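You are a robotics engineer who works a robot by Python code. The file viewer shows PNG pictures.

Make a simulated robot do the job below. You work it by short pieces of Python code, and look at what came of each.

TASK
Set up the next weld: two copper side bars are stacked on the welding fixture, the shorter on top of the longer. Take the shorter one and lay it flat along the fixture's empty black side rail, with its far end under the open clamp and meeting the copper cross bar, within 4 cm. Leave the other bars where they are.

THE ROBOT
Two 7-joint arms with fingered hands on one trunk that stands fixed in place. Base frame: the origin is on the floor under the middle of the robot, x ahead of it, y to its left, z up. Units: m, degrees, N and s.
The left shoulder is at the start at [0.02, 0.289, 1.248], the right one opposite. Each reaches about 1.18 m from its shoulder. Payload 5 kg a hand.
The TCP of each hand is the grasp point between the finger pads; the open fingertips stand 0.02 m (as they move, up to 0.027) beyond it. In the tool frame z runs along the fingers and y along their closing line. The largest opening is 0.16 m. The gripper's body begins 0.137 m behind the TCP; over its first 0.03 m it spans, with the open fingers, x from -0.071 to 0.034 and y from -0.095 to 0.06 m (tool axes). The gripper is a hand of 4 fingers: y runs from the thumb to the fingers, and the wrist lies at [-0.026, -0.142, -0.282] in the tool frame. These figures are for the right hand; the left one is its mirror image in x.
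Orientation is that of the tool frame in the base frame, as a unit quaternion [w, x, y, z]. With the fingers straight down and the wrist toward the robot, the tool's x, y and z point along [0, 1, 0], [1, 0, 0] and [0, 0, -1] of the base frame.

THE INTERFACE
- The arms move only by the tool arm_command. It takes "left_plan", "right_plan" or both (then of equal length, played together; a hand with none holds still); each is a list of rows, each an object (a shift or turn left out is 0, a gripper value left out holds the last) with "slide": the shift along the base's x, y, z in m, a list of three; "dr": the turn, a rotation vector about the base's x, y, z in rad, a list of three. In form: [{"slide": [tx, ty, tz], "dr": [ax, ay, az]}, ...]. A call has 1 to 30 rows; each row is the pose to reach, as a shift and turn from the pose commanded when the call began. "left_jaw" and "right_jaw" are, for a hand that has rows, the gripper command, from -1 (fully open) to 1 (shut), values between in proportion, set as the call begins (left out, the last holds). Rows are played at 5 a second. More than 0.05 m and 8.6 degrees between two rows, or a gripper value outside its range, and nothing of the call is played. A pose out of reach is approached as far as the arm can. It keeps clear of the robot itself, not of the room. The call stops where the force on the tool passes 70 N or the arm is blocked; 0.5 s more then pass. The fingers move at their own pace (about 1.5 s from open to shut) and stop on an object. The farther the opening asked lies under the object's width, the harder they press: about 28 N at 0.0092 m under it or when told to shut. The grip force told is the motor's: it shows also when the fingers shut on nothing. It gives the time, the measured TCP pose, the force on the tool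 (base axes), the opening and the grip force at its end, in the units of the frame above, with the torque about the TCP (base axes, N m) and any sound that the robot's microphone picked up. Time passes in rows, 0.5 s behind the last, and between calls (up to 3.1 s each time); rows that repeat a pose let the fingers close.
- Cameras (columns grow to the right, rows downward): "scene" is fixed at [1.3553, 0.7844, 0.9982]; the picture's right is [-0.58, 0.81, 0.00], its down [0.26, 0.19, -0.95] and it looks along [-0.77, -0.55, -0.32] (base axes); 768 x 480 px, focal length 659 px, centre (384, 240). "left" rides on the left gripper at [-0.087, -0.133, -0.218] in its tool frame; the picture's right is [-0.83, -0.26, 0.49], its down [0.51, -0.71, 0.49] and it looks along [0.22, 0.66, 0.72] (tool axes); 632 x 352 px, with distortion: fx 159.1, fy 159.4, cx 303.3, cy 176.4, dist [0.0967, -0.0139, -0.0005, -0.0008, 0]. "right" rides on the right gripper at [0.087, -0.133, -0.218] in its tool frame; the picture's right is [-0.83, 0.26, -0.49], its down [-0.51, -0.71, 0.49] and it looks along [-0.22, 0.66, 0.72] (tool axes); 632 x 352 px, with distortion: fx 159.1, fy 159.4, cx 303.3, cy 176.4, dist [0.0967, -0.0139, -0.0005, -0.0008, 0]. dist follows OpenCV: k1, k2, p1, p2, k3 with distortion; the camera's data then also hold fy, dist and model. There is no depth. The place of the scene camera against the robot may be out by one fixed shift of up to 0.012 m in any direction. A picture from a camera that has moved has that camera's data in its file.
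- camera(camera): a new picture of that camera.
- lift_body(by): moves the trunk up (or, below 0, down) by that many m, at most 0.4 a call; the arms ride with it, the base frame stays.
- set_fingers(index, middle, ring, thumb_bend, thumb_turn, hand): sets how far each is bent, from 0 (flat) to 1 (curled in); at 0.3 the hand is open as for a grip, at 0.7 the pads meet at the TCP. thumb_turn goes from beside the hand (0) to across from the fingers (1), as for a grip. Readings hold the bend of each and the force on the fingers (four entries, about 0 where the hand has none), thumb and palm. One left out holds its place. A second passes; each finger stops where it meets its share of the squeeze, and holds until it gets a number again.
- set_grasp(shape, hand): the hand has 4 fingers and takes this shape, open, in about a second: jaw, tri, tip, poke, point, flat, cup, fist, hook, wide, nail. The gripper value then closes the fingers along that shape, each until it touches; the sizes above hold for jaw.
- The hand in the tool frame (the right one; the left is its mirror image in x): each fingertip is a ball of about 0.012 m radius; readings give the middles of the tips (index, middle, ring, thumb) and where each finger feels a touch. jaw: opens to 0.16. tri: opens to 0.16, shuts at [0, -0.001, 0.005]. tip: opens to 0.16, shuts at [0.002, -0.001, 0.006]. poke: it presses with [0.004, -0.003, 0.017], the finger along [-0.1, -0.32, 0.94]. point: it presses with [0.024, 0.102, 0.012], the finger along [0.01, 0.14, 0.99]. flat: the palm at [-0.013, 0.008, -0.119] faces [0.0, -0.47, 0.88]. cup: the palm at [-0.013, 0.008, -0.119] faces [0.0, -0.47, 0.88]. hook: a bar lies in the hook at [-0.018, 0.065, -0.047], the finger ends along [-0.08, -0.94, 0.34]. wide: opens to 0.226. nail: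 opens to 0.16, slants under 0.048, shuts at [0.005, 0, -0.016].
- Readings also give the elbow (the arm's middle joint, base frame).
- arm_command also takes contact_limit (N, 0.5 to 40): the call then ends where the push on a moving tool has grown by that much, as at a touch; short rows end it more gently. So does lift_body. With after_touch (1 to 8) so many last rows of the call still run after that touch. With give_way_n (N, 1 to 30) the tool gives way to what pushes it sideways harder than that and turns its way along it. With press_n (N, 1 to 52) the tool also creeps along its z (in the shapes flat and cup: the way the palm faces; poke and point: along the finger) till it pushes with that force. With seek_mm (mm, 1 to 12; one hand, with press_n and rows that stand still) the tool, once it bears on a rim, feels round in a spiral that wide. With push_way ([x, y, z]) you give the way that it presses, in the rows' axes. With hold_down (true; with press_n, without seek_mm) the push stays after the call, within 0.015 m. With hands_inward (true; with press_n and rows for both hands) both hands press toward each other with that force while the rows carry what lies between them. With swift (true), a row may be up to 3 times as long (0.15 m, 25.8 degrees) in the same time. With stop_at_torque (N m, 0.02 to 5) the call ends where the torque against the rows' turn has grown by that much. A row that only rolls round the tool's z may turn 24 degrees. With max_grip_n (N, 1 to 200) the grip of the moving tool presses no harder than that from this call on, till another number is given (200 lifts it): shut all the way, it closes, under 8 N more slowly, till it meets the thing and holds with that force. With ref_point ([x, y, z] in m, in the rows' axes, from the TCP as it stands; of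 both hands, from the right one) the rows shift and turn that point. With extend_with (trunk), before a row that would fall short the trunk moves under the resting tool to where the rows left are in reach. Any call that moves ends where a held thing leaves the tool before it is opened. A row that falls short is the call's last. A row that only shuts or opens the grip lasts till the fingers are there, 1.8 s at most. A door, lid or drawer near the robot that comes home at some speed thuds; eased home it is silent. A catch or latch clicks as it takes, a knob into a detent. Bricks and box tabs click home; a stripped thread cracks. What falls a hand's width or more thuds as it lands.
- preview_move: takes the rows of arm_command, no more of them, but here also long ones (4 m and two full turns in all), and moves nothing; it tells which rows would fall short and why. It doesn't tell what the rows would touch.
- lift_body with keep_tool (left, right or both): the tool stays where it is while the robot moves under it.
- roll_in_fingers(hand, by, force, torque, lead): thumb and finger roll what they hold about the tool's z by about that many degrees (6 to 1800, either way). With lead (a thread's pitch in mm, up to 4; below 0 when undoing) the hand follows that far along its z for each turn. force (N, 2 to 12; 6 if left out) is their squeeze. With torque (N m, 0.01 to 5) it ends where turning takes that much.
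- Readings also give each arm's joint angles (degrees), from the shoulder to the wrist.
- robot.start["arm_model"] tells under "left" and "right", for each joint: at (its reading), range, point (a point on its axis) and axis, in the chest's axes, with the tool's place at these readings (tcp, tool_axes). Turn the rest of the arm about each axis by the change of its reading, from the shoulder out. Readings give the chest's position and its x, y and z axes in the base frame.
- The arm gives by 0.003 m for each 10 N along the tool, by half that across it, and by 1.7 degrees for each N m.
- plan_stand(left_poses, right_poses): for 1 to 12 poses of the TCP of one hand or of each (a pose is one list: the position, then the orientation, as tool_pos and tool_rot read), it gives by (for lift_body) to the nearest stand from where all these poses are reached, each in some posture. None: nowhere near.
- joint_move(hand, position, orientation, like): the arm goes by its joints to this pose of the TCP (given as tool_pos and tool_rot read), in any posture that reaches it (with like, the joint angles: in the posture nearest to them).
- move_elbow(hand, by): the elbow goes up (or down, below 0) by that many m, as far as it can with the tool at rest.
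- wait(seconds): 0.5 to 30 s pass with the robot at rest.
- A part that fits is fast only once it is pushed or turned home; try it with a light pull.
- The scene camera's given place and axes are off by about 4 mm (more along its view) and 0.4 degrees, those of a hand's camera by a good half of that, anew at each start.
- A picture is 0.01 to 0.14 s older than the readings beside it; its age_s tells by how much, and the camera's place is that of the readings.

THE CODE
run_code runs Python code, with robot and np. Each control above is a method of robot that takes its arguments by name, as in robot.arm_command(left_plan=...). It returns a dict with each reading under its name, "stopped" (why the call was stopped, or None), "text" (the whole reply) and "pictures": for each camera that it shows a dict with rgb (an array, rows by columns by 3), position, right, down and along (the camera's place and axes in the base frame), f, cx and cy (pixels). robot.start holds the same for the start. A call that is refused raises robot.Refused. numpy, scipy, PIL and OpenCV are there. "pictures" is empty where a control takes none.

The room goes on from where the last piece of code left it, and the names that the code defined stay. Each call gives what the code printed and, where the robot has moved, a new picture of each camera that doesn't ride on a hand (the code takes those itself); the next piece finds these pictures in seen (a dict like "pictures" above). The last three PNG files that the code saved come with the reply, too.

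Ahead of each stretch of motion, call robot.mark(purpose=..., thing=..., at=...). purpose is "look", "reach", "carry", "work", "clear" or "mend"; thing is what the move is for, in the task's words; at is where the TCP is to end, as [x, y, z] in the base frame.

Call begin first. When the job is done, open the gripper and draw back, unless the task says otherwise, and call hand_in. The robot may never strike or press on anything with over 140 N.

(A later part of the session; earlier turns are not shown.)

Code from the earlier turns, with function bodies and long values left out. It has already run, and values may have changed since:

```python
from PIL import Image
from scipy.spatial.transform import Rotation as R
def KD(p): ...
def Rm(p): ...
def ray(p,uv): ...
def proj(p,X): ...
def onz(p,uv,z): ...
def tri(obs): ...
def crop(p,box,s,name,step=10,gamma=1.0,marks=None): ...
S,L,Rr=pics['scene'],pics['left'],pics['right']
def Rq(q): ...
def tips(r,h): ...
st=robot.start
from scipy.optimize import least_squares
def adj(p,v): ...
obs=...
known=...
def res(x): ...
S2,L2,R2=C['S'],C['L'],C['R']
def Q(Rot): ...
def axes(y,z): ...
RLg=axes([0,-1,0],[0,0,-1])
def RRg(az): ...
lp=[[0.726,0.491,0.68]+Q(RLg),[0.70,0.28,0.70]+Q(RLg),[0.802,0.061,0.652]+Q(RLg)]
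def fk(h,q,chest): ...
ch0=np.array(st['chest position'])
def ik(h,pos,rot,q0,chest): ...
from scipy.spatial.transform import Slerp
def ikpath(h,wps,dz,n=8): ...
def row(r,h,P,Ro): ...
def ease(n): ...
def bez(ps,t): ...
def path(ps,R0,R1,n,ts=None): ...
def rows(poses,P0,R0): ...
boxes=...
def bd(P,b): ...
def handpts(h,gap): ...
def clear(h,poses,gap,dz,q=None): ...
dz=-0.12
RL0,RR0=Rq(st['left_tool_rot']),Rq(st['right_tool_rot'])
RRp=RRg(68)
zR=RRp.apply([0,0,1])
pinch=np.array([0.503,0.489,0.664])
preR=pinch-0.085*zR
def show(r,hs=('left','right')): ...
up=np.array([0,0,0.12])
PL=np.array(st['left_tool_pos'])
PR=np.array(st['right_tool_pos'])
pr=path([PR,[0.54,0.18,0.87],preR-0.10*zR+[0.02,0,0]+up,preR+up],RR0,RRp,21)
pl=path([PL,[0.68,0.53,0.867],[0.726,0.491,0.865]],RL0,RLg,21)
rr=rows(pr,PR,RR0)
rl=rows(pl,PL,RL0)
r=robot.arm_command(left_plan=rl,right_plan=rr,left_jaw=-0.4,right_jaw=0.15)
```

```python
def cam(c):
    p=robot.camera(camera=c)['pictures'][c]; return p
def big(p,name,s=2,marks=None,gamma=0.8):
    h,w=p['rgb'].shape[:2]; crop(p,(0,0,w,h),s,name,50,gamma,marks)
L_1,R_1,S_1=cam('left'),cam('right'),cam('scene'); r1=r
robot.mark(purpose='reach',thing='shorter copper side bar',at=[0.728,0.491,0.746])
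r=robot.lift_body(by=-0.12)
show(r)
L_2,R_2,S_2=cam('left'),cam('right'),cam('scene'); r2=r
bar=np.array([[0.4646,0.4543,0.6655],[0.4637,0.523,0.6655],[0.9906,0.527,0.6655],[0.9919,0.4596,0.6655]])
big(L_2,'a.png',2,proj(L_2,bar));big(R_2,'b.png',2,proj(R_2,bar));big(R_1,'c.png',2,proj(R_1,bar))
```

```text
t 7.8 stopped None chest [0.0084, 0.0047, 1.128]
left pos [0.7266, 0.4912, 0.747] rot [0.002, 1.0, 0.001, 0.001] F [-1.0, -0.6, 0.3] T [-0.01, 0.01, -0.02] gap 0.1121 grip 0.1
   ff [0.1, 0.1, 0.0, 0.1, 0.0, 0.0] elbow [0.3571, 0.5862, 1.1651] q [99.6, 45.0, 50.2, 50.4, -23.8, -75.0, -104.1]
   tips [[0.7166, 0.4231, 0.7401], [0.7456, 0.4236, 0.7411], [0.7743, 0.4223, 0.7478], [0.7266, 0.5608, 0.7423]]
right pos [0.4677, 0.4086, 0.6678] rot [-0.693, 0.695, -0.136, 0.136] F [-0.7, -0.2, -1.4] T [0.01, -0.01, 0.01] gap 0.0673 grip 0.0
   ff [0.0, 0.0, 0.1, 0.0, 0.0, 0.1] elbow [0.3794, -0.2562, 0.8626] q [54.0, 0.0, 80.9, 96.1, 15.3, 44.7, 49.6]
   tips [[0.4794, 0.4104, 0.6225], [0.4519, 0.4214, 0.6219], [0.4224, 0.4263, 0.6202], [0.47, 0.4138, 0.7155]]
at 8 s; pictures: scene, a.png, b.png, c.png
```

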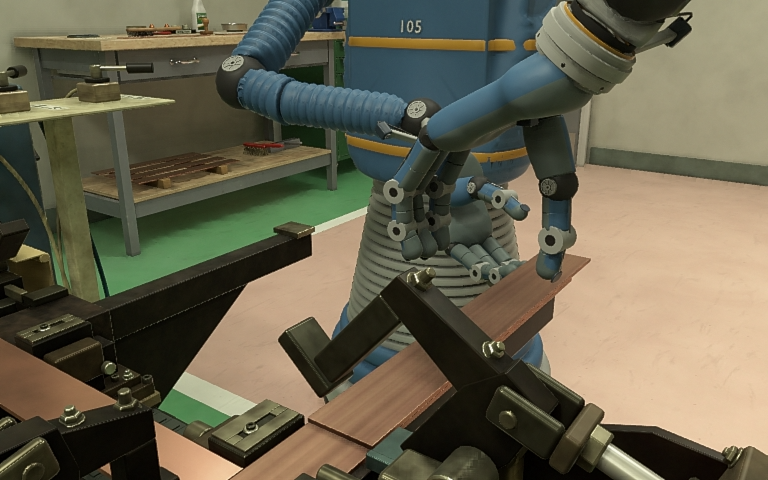

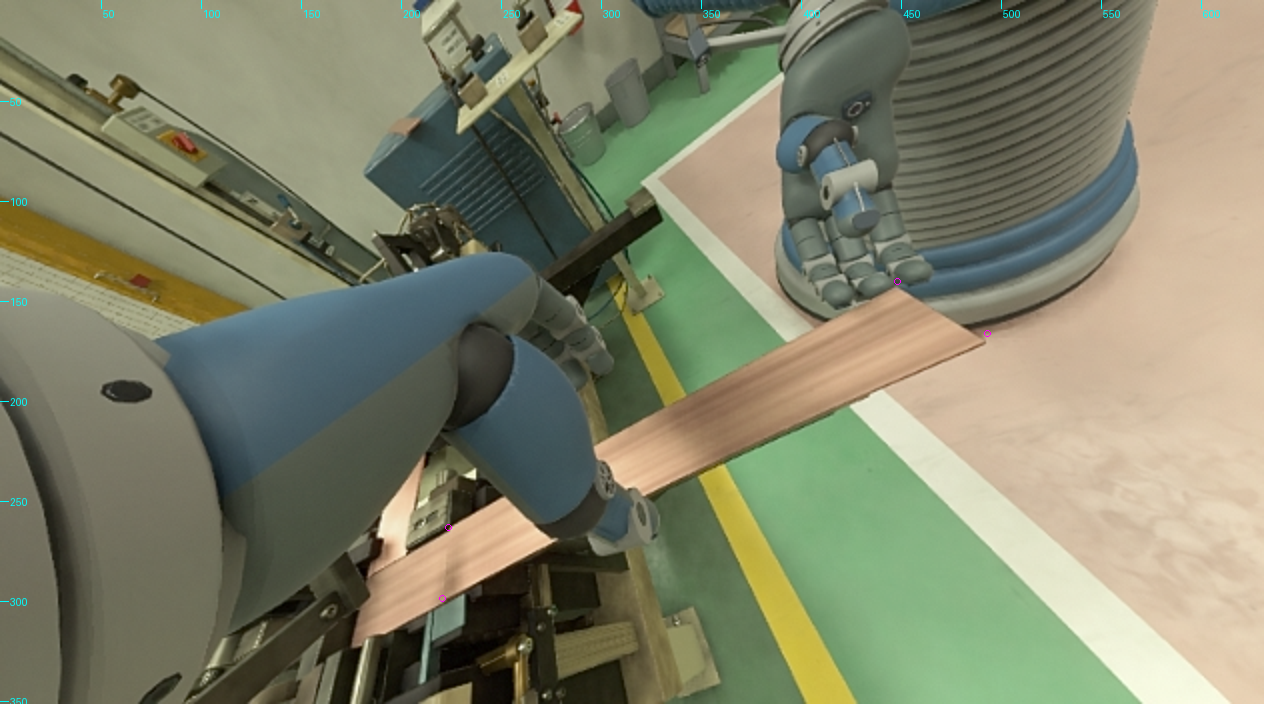

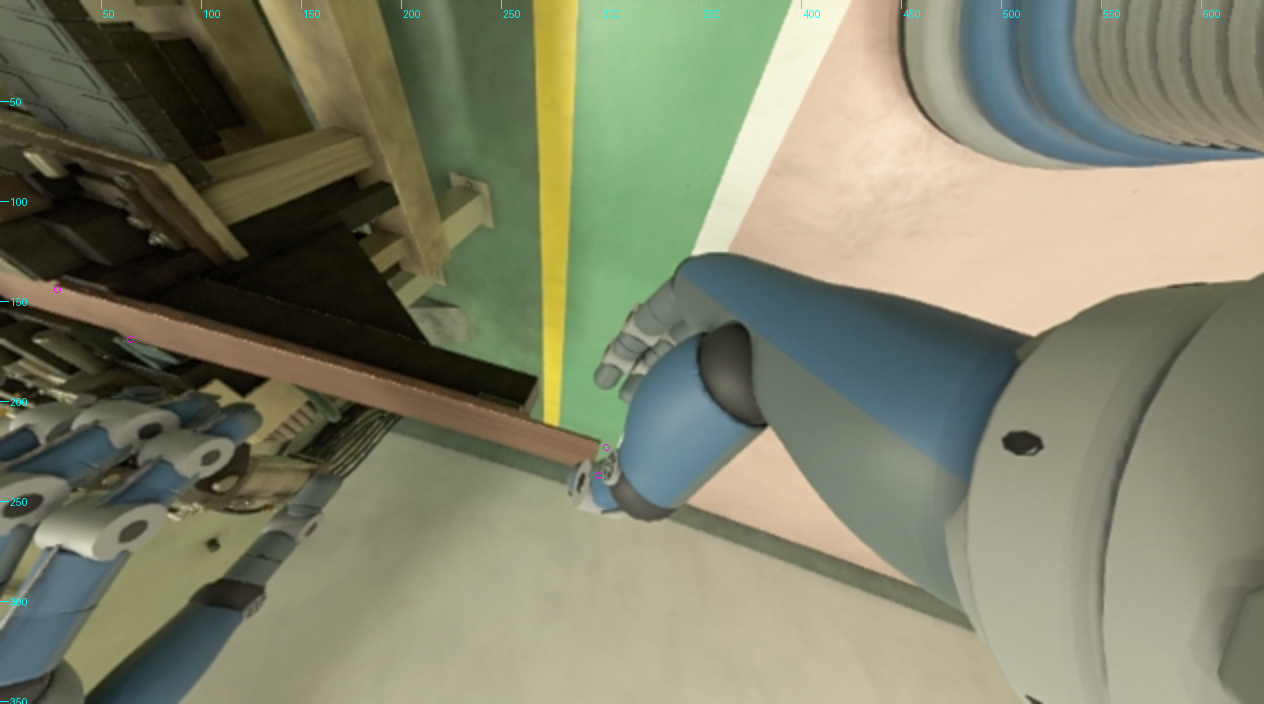

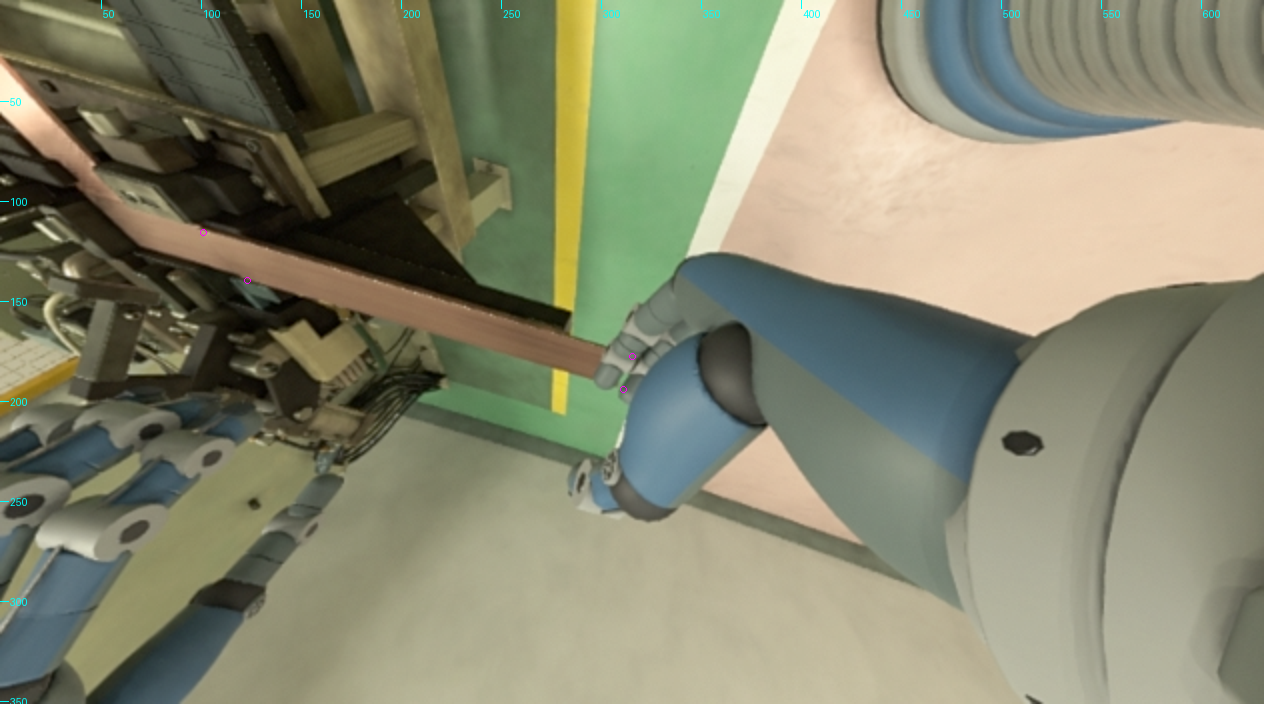

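```python
def tile(items,name,cols=2):
    ims=[]
    for it in items:
        p,box,s=it[:3]; crop(p,box,s,'/tmp/t.png',10,it[4] if len(it)>4 else 0.75,it[3] if len(it)>3 else None); ims.append(Image.open('/tmp/t.png').copy())
    W=max(i.width for i in ims);H=max(i.height for i in ims);n=len(ims)
    o=Image.new('RGB',(W*cols,H*((n+cols-1)//cols)))
    for k,i in enumerate(ims): o.paste(i,((k%cols)*W,(k//cols)*H))
    o.save(name)
def around(p,X,w=40,h=30):
    u,v=proj(p,X)[0]; H,W=p['rgb'].shape[:2]
    x0=int(np.clip(u-w,0,W-2*w));y0=int(np.clip(v-h,0,H-2*h)); return (x0,y0,x0+2*w,y0+2*h)
nc=[0.48,0.49,0.662];fc=[1.0,0.49,0.662]
tile([(L_1,around(L_1,nc),10),(L_2,around(L_2,nc),10),(L_1,around(L_1,fc),10),(L_2,around(L_2,fc),10)],'a.png')
tile([(R_2,around(R_2,[0.51,0.47,0.66]),10),(R_2,around(R_2,fc),10),(R_1,around(R_1,[0.51,0.47,0.66]),10),(R_1,around(R_1,fc),10)],'b.png')
big(L_1,'c.png',2,proj(L_1,bar))
```

```text
at 8 s; pictures: t.png, b.png, c.png
```

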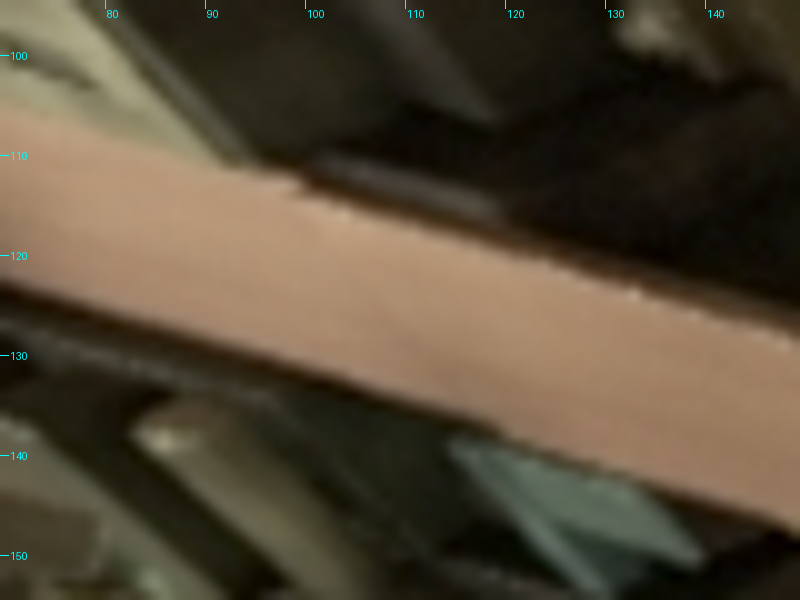

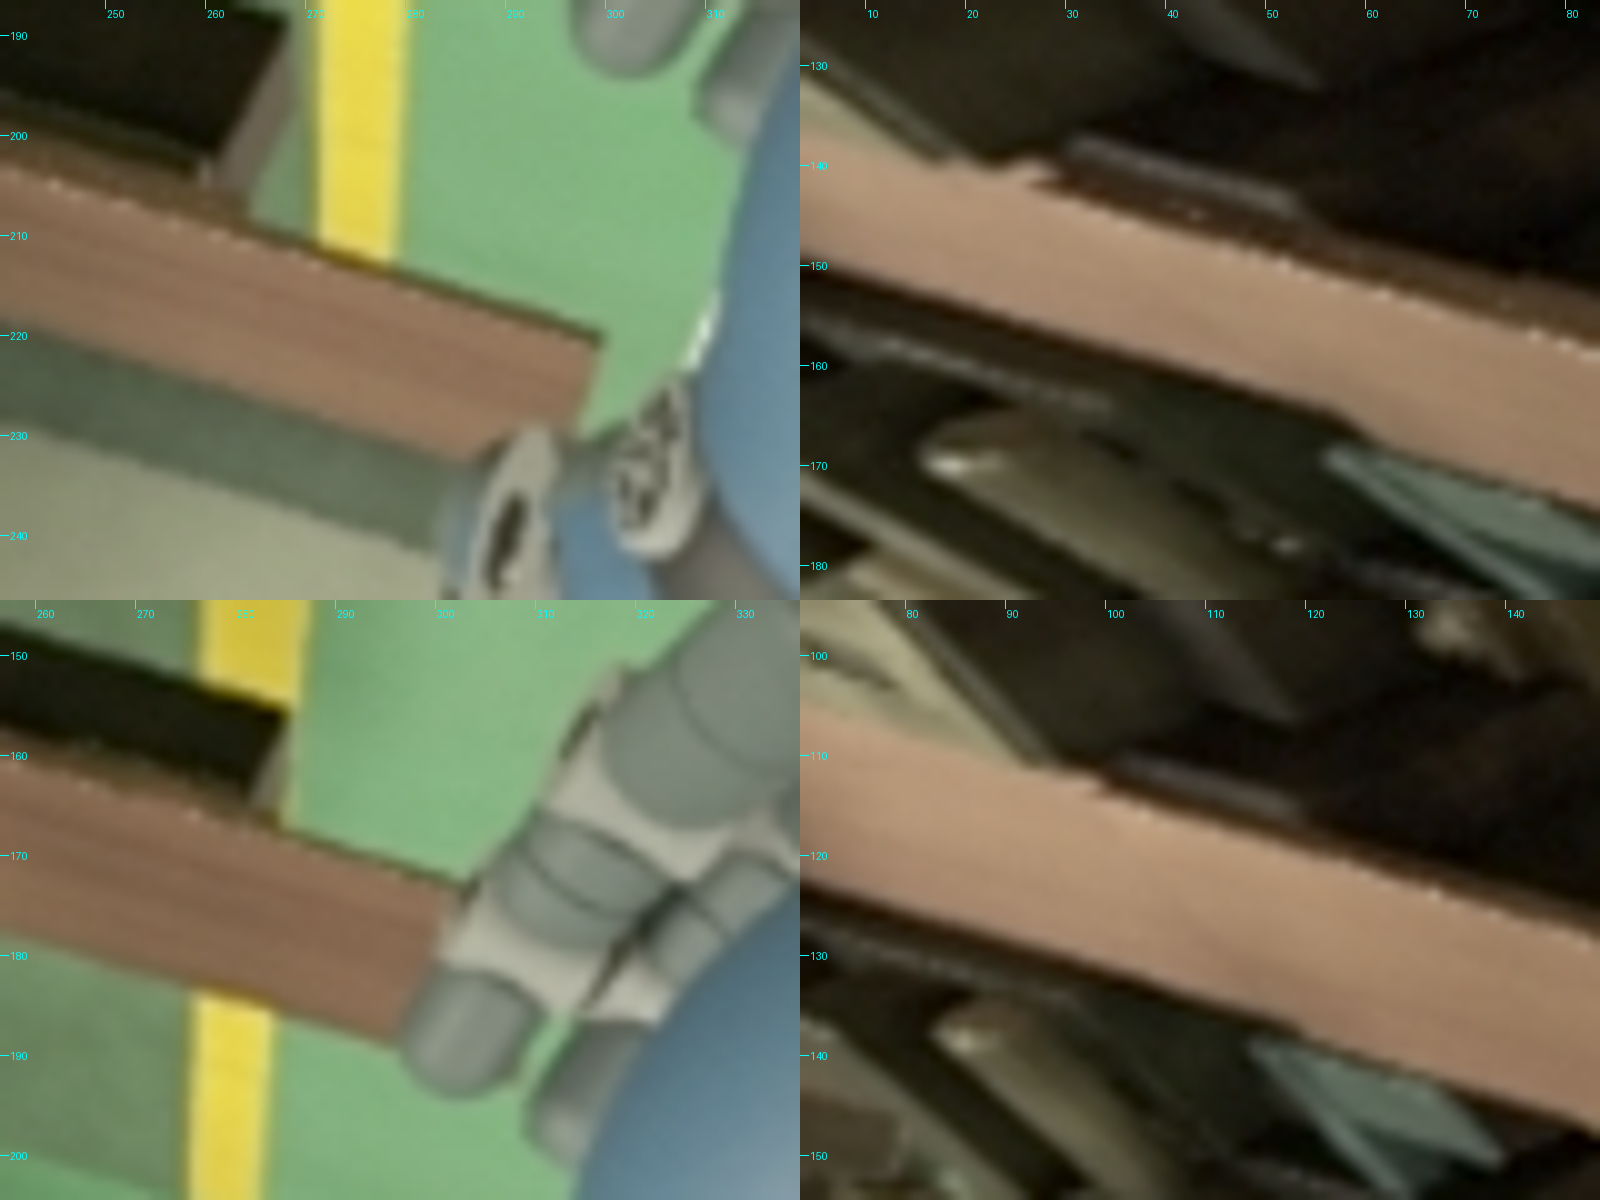

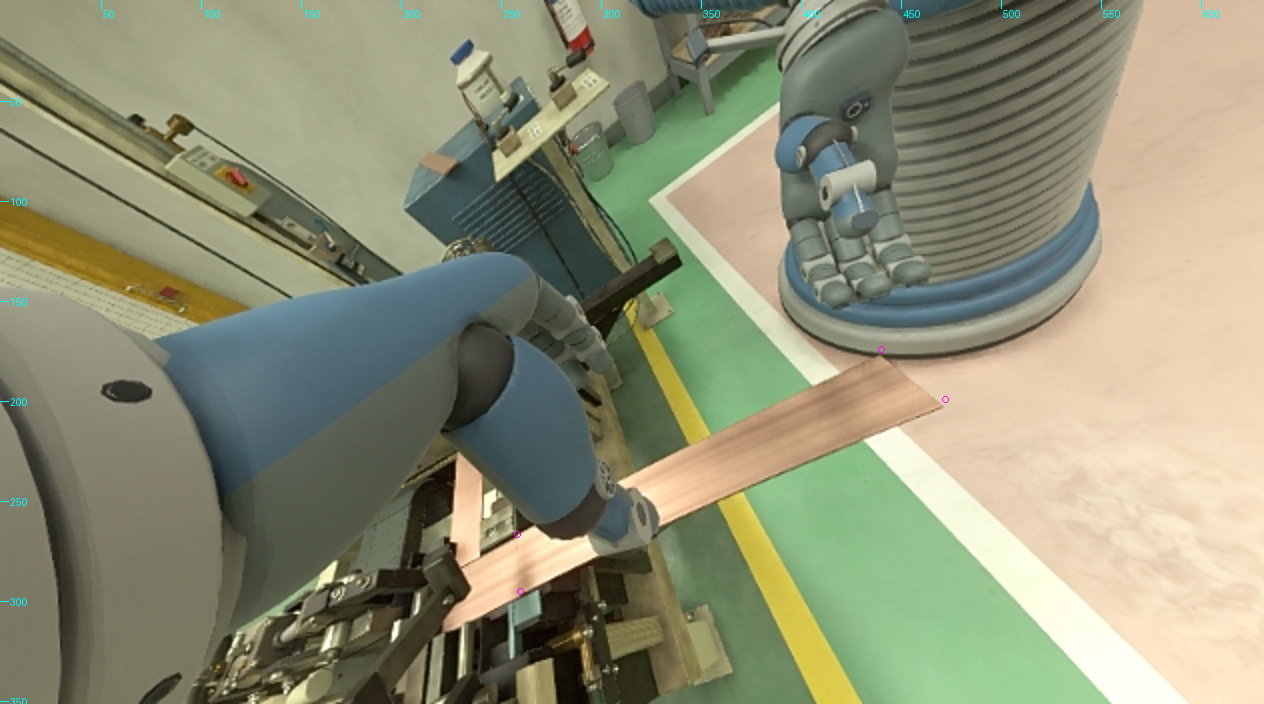

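View /workdir/runs/start0/a.png

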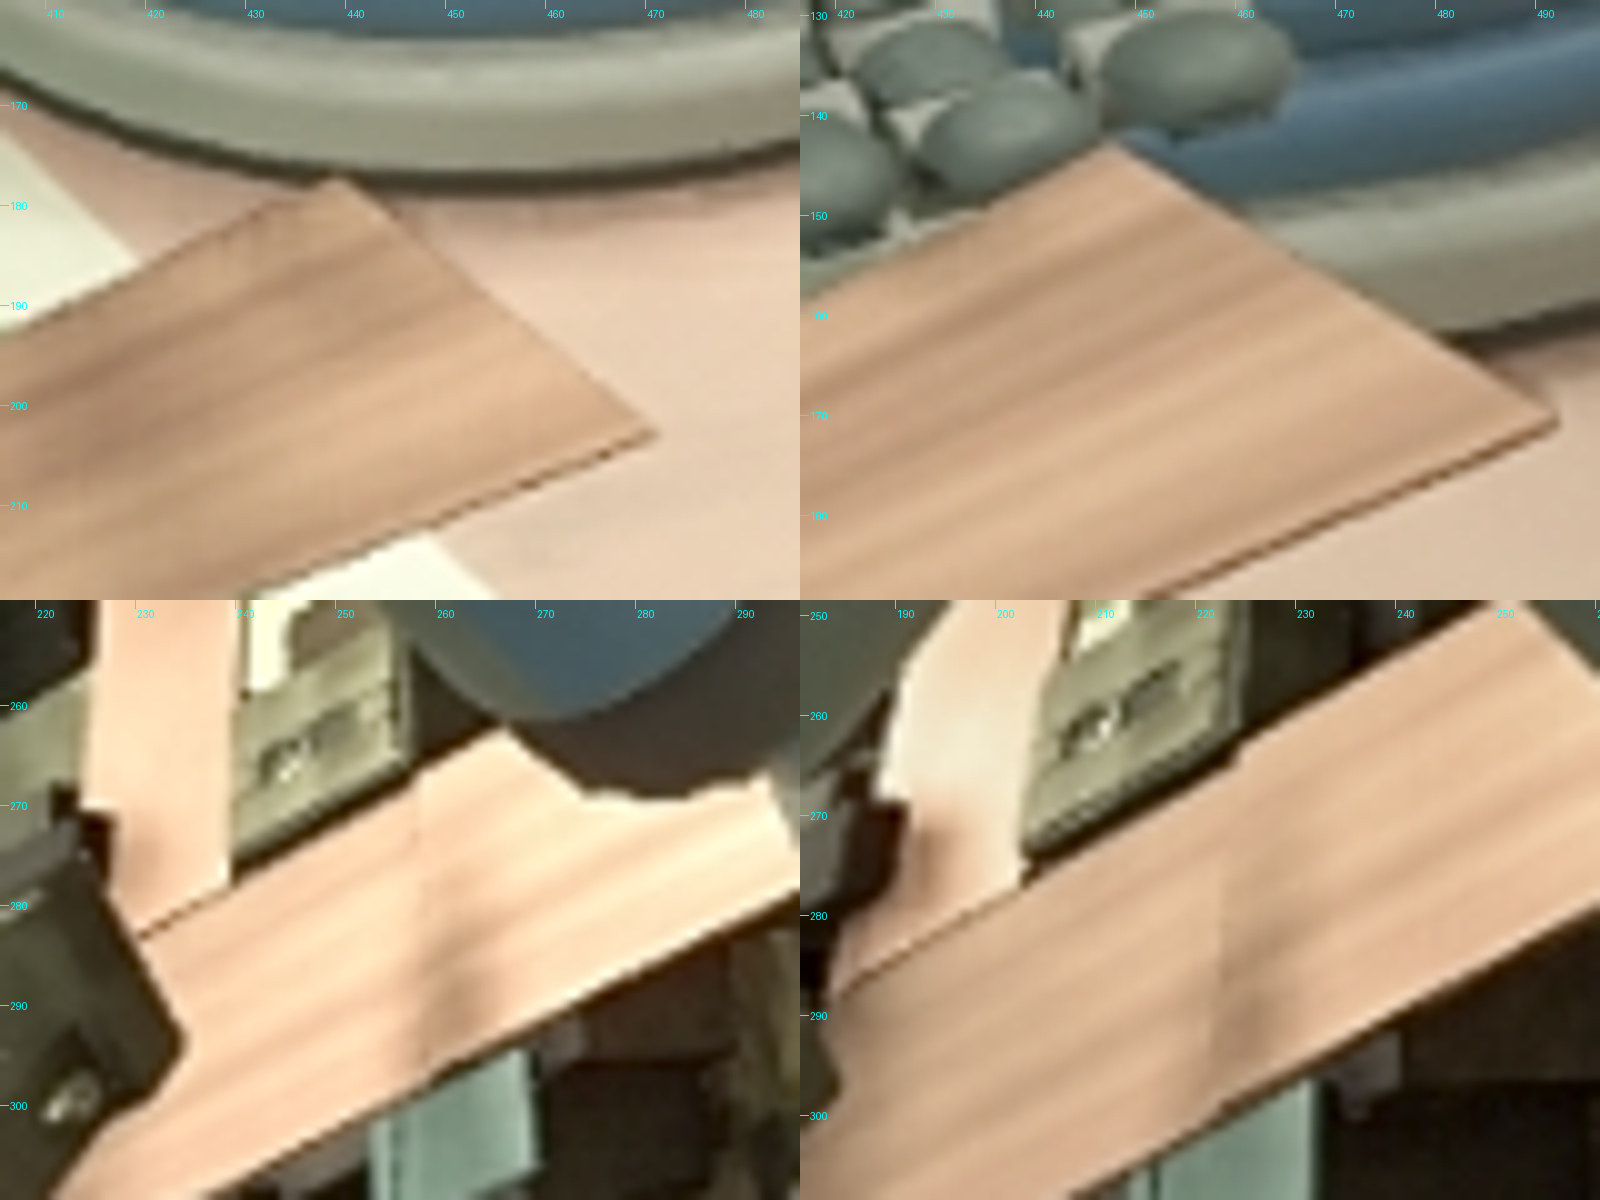

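```python
def adjc(p,v):
    M=Rm(p).T; return adj(p,np.r_[M@v[:3],M@v[3:]])
V={'S':(S,0),'L':(L,1),'R':(Rr,2),'L1':(L_1,1),'L2':(L_2,1),'R1':(R_1,2),'R2':(R_2,2)}
obs['bar_n-'].update({'L1':(439.5,177),'L2':(447.5,142.7),'R2':(300,220.7)})
obs['bar_n+'].update({'L1':(471.3,202.5),'L2':(492.7,170)})
obs['bar_f-']={'S':(307.7,418),'L1':(258.3,266.8),'L2':(224.5,263.5),'R1':(99.3,114),'R2':(26.5,142.3)}
obs['bar_f+']={'S':(372,445.5),'L1':(259.3,297),'L2':(221.5,299.5),'R1':(119.5,138),'R2':(60,167.3)}
obs['boltL'].update({'L1':(245.3,265.8),'L2':(210,261.5)})
def BA(V,obs,known):
    names=list(obs);vk=list(V)
    X0=np.array([tri([(V[c][0],uv) for c,uv in obs[n].items()])[0] for n in names])
    nv=len(vk)
    def cams(x):
        return {c:adjc(V[c][0],x[6*V[c][1]:6*V[c][1]+6]+(x[18+6*i:24+6*i] if V[c][1] else 0)) for i,c in enumerate(vk)}
    def res(x):
        C=cams(x);X=x[18+6*nv:].reshape(-1,3);r=[]
        for n,P in zip(names,X):
            for c,uv in obs[n].items(): r+=list((proj(C[c],P)[0]-uv)/0.5)
        for c,P,uv in known: r+=list((proj(C[c],P)[0]-uv)/1.5)
        r+=list(x[:3]/0.008)+list(x[3:6]/0.006)
        for i in(1,2): r+=list(x[6*i:6*i+3]/0.0025)+list(x[6*i+3:6*i+6]/0.004)
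        for i in range(nv): r+=list(x[18+6*i:21+6*i]/0.0007)+list(x[21+6*i:24+6*i]/0.0015)
        return np.array(r)
    sol=least_squares(res,np.r_[np.zeros(18+6*nv),X0.ravel()],loss='soft_l1',x_scale=0.003)
    x=sol.x;C=cams(x);PT=dict(zip(names,x[18+6*nv:].reshape(-1,3)))
    print(x[:18].reshape(3,6))
    for n in names: print(n,PT[n],{c:np.round(proj(C[c],PT[n])[0]-uv,1).tolist() for c,uv in obs[n].items()})
    print([np.round(proj(C[c],P)[0]-uv,1).tolist() for c,P,uv in known])
    return x[:18].reshape(3,6),C,PT
kn=[('S',P,uv) for P,uv in known]
D,C,PT=BA(V,obs,kn)
def fix(p,c): return adjc(p,D[{'scene':0,'left':1,'right':2}[c]])
crop(S_2,(380,180,600,310),7,'a.png',10,0.7,np.r_[proj(fix(S_2,'scene'),tips(r2,'left')),proj(fix(S_2,'scene'),tips(r2,'right'))])
crop(L_2,(390,80,490,170),10,'b.png',10,0.7,proj(C['L2'],tips(r2,'right')))
```

```text
[[ 0.0082  0.0057 -0.0007 -0.0033  0.002   0.0019]
 [-0.0008 -0.0022  0.0002  0.0033  0.001   0.003 ]
 [ 0.0017  0.0015 -0.0028  0.0017  0.0065  0.0023]]
bar_n- [0.4665 0.4547 0.6638] {'S': [-0.1, 0.2], 'L': [0.1, -0.0], 'L1': [-0.1, -0.0], 'L2': [0.1, 0.1], 'R2': [-0.0, 0.4]}
bar_n+ [0.4659 0.5241 0.6638] {'S': [0.1, 0.1], 'L': [-0.2, 0.1], 'L1': [0.2, -0.2], 'L2': [-0.2, -0.1]}
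pad_f- [0.5994 0.0314 0.6544] {'S': [-0.1, -0.0], 'R': [-0.2, 0.0]}
pad_n- [0.5563 0.0296 0.6536] {'S': [-0.2, -0.0], 'R': [-0.2, 0.0]}
pad_n+ [0.5559 0.0836 0.6543] {'S': [0.1, 0.0], 'R': [0.1, -0.0]}
pad_f+ [0.5991 0.0849 0.6546] {'S': [0.2, 0.0], 'R': [0.3, -0.0]}
blk_n+ [0.9546 0.0952 0.6535] {'L': [-0.2, -0.3], 'R': [-0.2, 0.6]}
blk_n- [0.9542 0.0157 0.6549] {'S': [0.0, 0.0], 'L': [0.1, -0.0], 'R': [0.0, -0.2]}
cb_in [1.0674 0.0234 0.6611] {'L': [-0.1, -0.1], 'R': [-0.1, 0.2]}
cb_out [1.1344 0.021  0.6585] {'L': [0.0, 0.0], 'R': [0.0, -0.1]}
lb_f+ [1.1276 0.5244 0.6626] {'L': [-0.1, -0.1], 'R': [-0.1, 0.1]}
lb_f- [1.1363 0.459  0.6555] {'L': [0.1, 0.1], 'R': [0.0, -0.1]}
rail_s+ [0.9396 0.0786 0.6447] {'S': [-0.2, -0.1], 'L': [0.3, 1.3], 'R': [-0.2, -0.3]}
boltR [1.0355 0.112  0.6706] {'S': [0.1, 0.1], 'L': [0.3, 0.0], 'R': [0.3, -1.4]}
boltL [1.036  0.4329 0.6711] {'S': [0.3, 0.2], 'L': [-0.2, 0.0], 'R': [0.4, -0.2], 'L1': [-0.3, -0.8], 'L2': [-0.1, -0.3]}
bar_f- [0.9917 0.4562 0.6627] {'S': [0.3, -0.0], 'L1': [0.4, 0.7], 'L2': [0.9, 0.3], 'R1': [-0.2, -0.1], 'R2': [-0.5, -0.4]}
bar_f+ [0.993  0.5243 0.6642] {'S': [-1.3, -0.1], 'L1': [-0.0, -0.3], 'L2': [-0.3, 0.2], 'R1': [0.3, 0.4], 'R2': [0.9, 0.5]}
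[[0.3, -0.4], [0.3, -0.7], [-0.2, -1.0], [0.5, -0.3], [0.7, -0.9], [-0.3, -0.2]]
at 8 s; pictures: a.png, b.png
```

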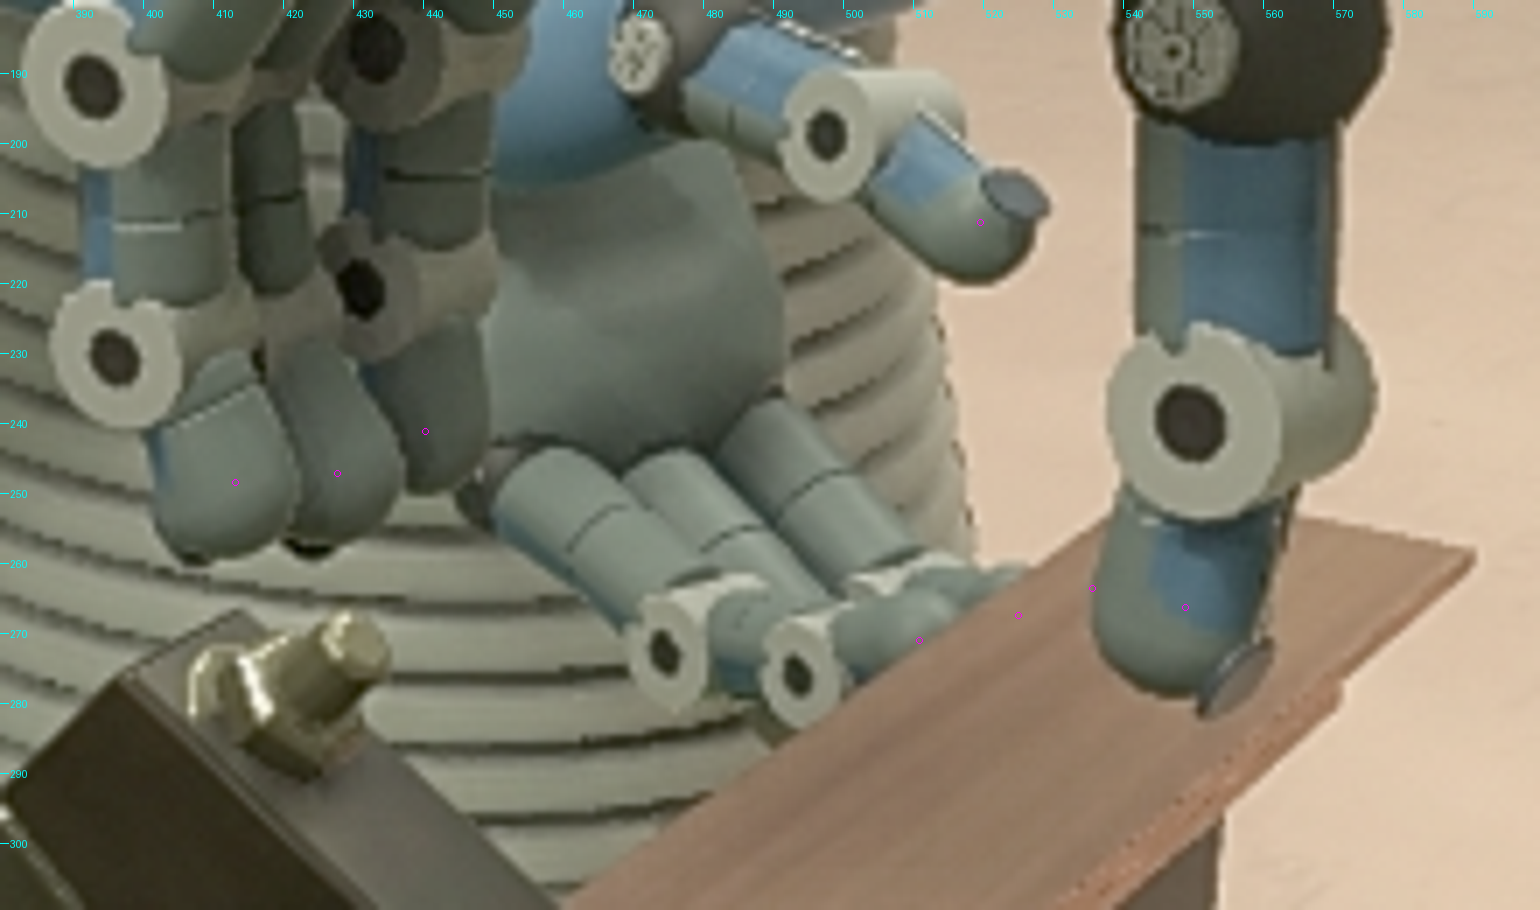

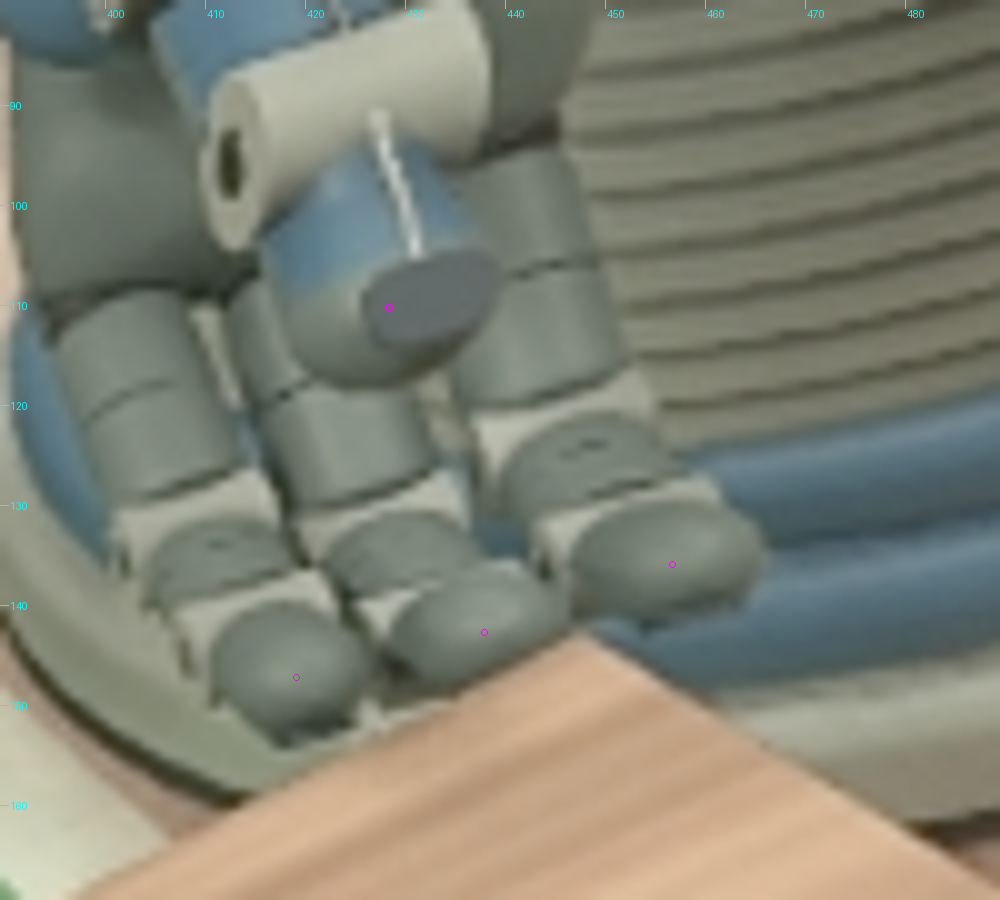

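```python
print('long bar near end',onz(C['S'],(571.5,277.5),0.660))
def cur(r,h): return np.array(r[h+'_tool_pos']),Rq(r[h+'_tool_rot'])
P,Ro=cur(r,'right')
pinch=np.array([0.503,0.487,0.6625])
rr=rows(path([P,pinch],Ro,RRp,7),P,Ro)
robot.mark(purpose='reach',thing='overhanging end of the shorter copper side bar',at=pinch.tolist())
r=robot.arm_command(right_plan=rr)
show(r,['right'])
L_3,R_3,S_3=[fix(cam(c),c) for c in('left','right','scene')]
tile([(L_3,(390,90,510,200),7,proj(L_3,tips(r,'right'))),(S_3,(490,190,610,310),7,proj(S_3,tips(r,'right'))),(R_3,(220,140,340,260),7)],'a.png')
```

```text
long bar near end [0.5428 0.5253 0.66  ]
max step 0.0204 0.1
t 9.6 stopped None chest [0.0091, 0.0081, 1.128]
right pos [0.5046, 0.4868, 0.6602] rot [-0.693, 0.695, -0.136, 0.135] F [0.2, 0.1, 0.3] T [-0.02, -0.06, 0.01] gap 0.0673 grip 0.1
   ff [0.0, 0.0, 0.0, 0.0, 0.0, 0.1] elbow [0.3733, -0.1769, 0.878] q [56.0, -10.2, 80.6, 80.1, 20.7, 38.6, 47.3]
   tips [[0.5162, 0.4886, 0.6149], [0.4887, 0.4996, 0.6143], [0.4593, 0.5044, 0.6126], [0.507, 0.492, 0.7079]]
at 10 s; pictures: scene, t.png, a.png
```

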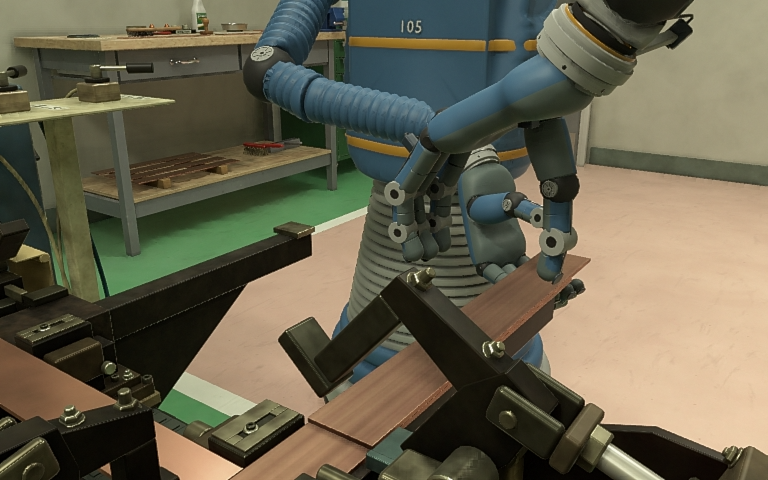

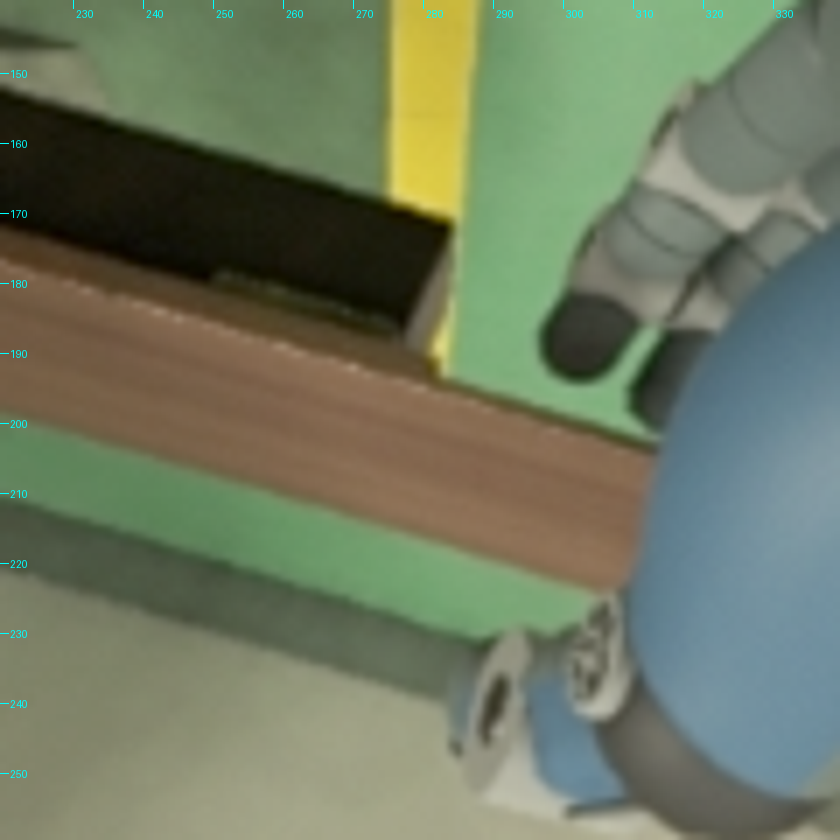

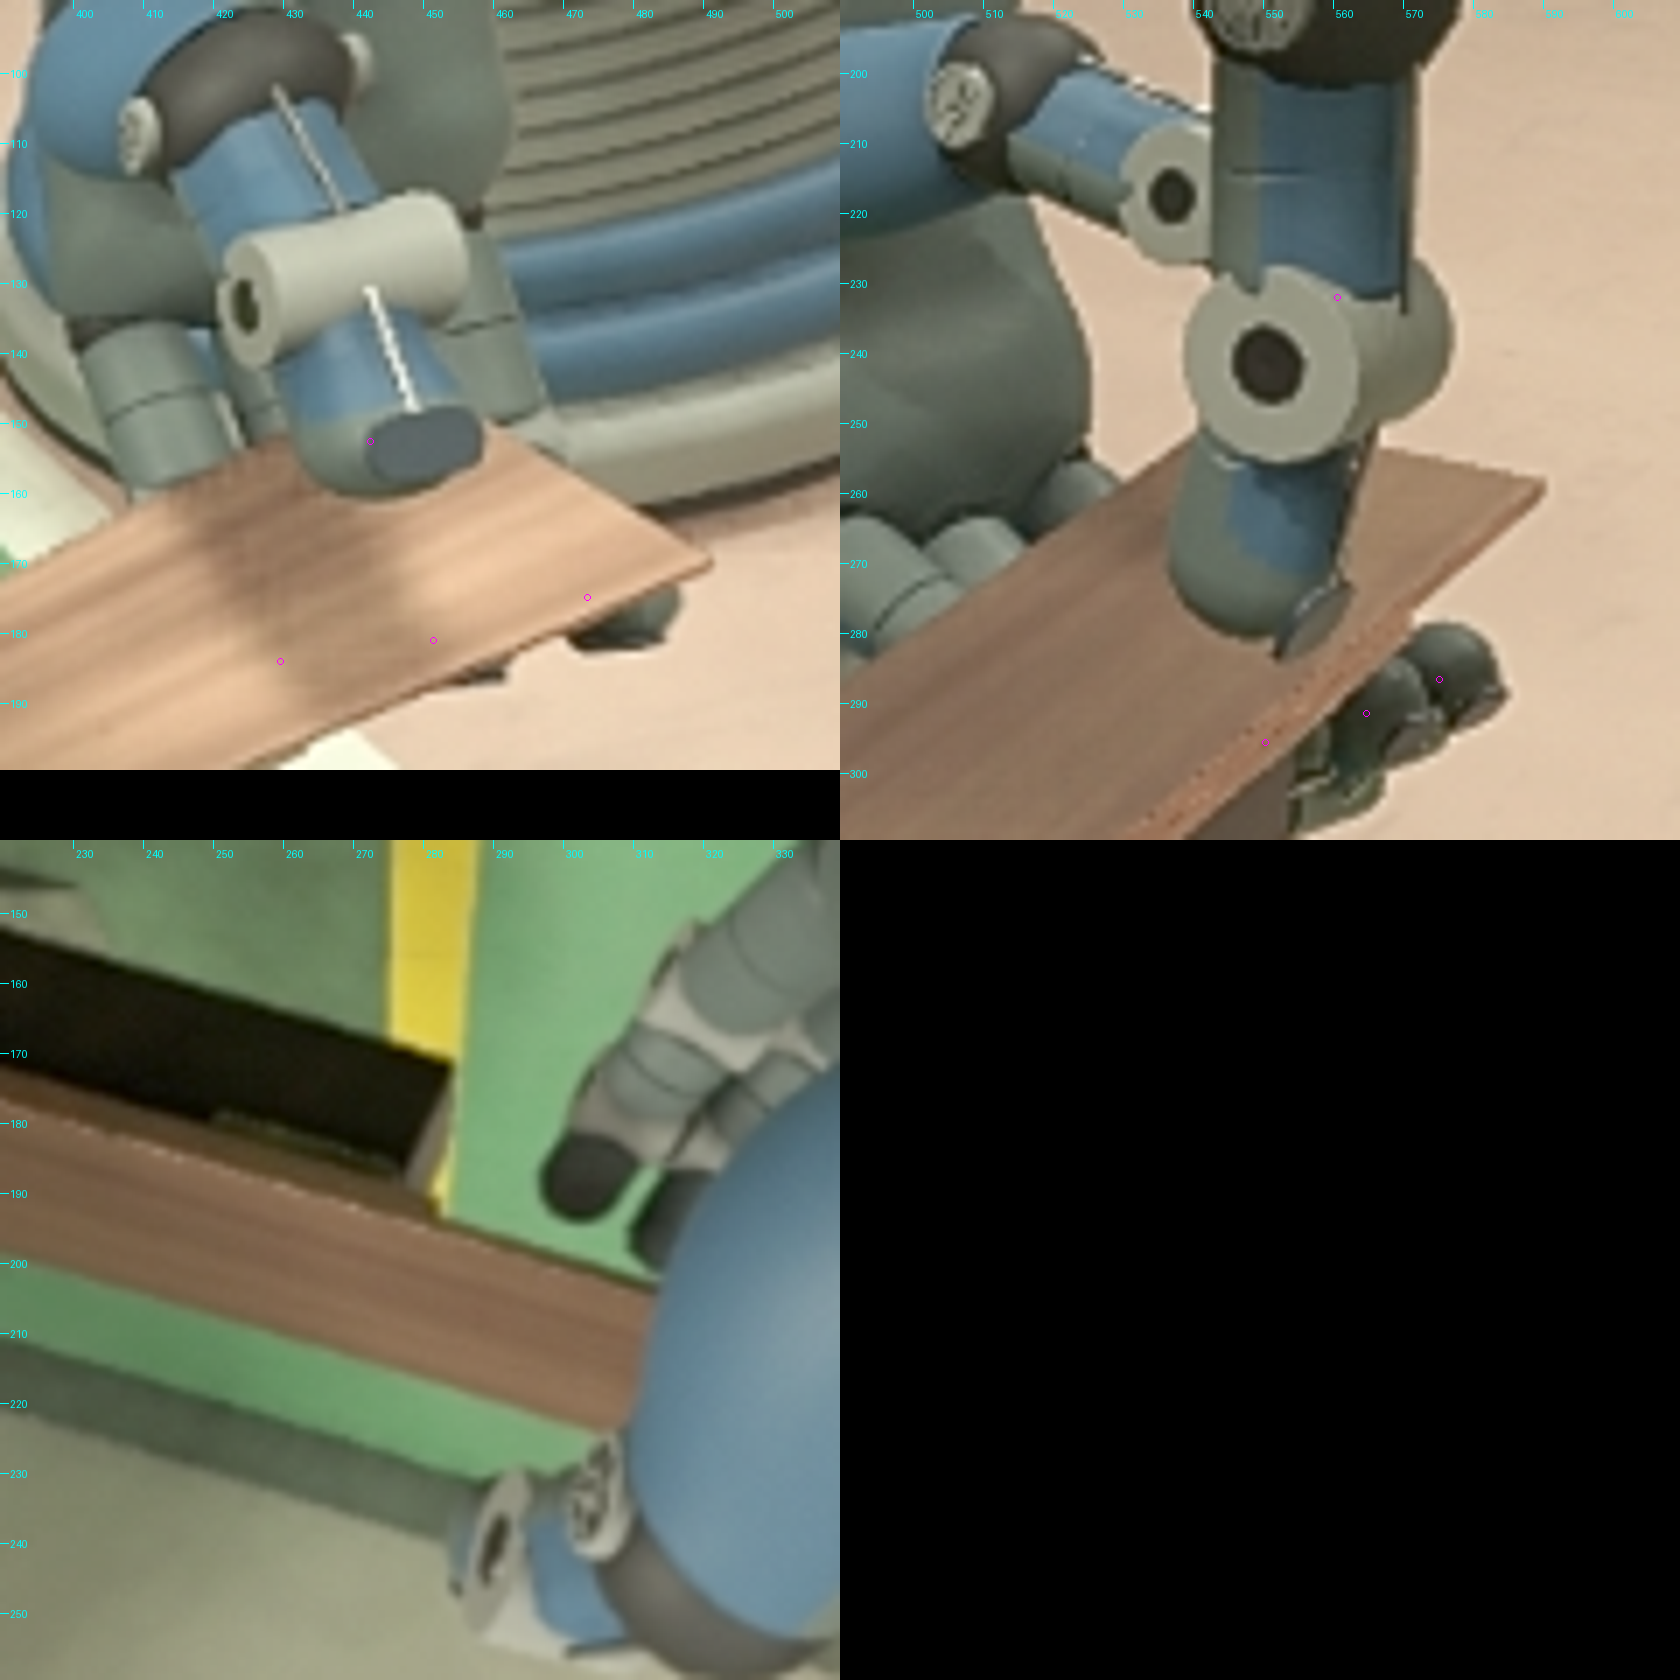

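```python
robot.mark(purpose='reach',thing='overhanging end of the shorter copper side bar',at=[0.5046,0.4868,0.662])
r=robot.arm_command(right_plan=[{'slide':[0,0,0.002]}]*4,right_jaw=1,max_grip_n=16)
show(r); print(r['text'][-600:])
```

```text
t 11.0 stopped None chest [0.0091, 0.0081, 1.128]
left pos [0.7265, 0.4919, 0.7462] rot [0.002, 1.0, 0.001, 0.001] F [0.5, 0.0, -0.9] T [0.0, -0.03, 0.0] gap 0.1121 grip 0.1
   ff [0.1, 0.1, 0.0, 0.1, 0.1, 0.1] elbow [0.3559, 0.5869, 1.1646] q [99.6, 45.1, 50.2, 50.6, -23.8, -74.9, -104.1]
   tips [[0.7165, 0.4238, 0.7393], [0.7455, 0.4243, 0.7403], [0.7742, 0.423, 0.747], [0.7265, 0.5615, 0.7415]]
right pos [0.5032, 0.4873, 0.6615] rot [-0.693, 0.696, -0.136, 0.135] F [0.3, -0.3, 0.2] T [0.01, -0.02, 0.04] gap 0.0356 grip 0.0
   ff [0.0, 0.1, 0.1, 0.0, 0.1, 0.0] elbow [0.3767, -0.1766, 0.8804] q [56.1, -10.3, 80.7, 80.2, 20.8, 38.7, 47.3]
   tips [[0.5145, 0.4897, 0.6328], [0.4873, 0.4999, 0.6335], [0.4579, 0.5048, 0.6321], [0.5055, 0.4922, 0.6957]]
_gap: 0.0356
right_finger_force: 0.0
right_shape: jaw
right_bend: [0.62, 0.62, 0.62, 0.6, 1.0]
right_finger forces: [0.0, 0.1, 0.1, 0.0, 0.1, 0.0]
right_fingertips: [[0.0096, 0.0287, 0.0066], [-0.0194, 0.028, 0.0058], [-0.0485, 0.0294, -0.0007], [0.0003, -0.0342, 0.0053]]
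right_joint angles: [56.1, -10.3, 80.7, 80.2, 20.8, 38.7, 47.3]
right_elbow: [0.3767, -0.1766, 0.8804]
right joints allow a turn about the tool's z of: [30.0, -60.0]
trunk travel left (down, up): [-0.13, 0.56]
chest position: [0.0091, 0.0081, 1.128]
chest axes: [[1.0, 0.0, -0.0075], [0.0, 1.0, -0.0051], [0.0075, 0.0051, 1.0]]
at 11 s; pictures: scene
```

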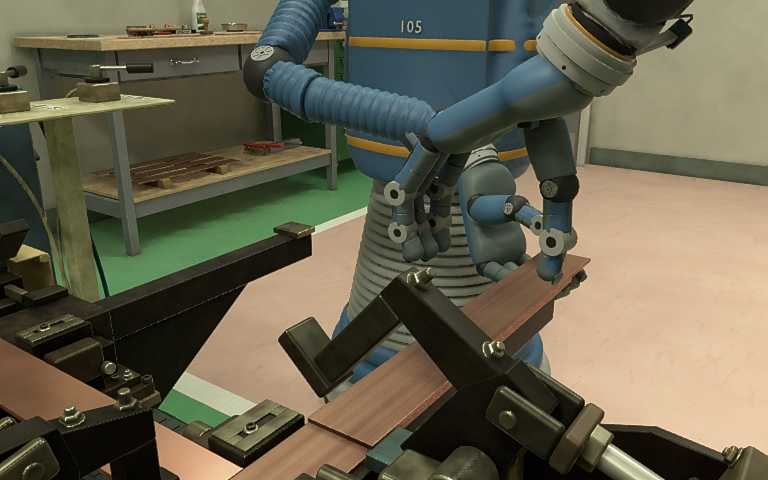

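```python
rc=robot.camera(camera='right'); print([k for k in rc.keys()], rc.get('right_finger_gap'))
if rc.get('right_finger_force',0)<5:
    r=robot.arm_command(right_plan=[{'slide':[0,0,0]}],right_jaw=1)
else: r=rc
show(r,['right'])
```

```text
['stopped', 'text', 'taken', 'pictures'] None
t 13.6 stopped None chest [0.0098, 0.006, 1.1272]
right pos [0.5041, 0.4869, 0.6609] rot [-0.691, 0.697, -0.136, 0.136] F [0.5, 0.8, -3.6] T [-0.12, 0.01, -0.02] gap 0.0 grip 16.5
   ff [12.5, 6.0, 2.1, 0.0, 11.4, 0.0] elbow [0.3779, -0.1754, 0.8833] q [56.2, -10.2, 80.6, 80.5, 21.0, 39.1, 47.3]
   tips [[0.5172, 0.4888, 0.6505], [0.4893, 0.5001, 0.6504], [0.4599, 0.5058, 0.6555], [0.5061, 0.4906, 0.6761]]
at 14 s; pictures: scene
```

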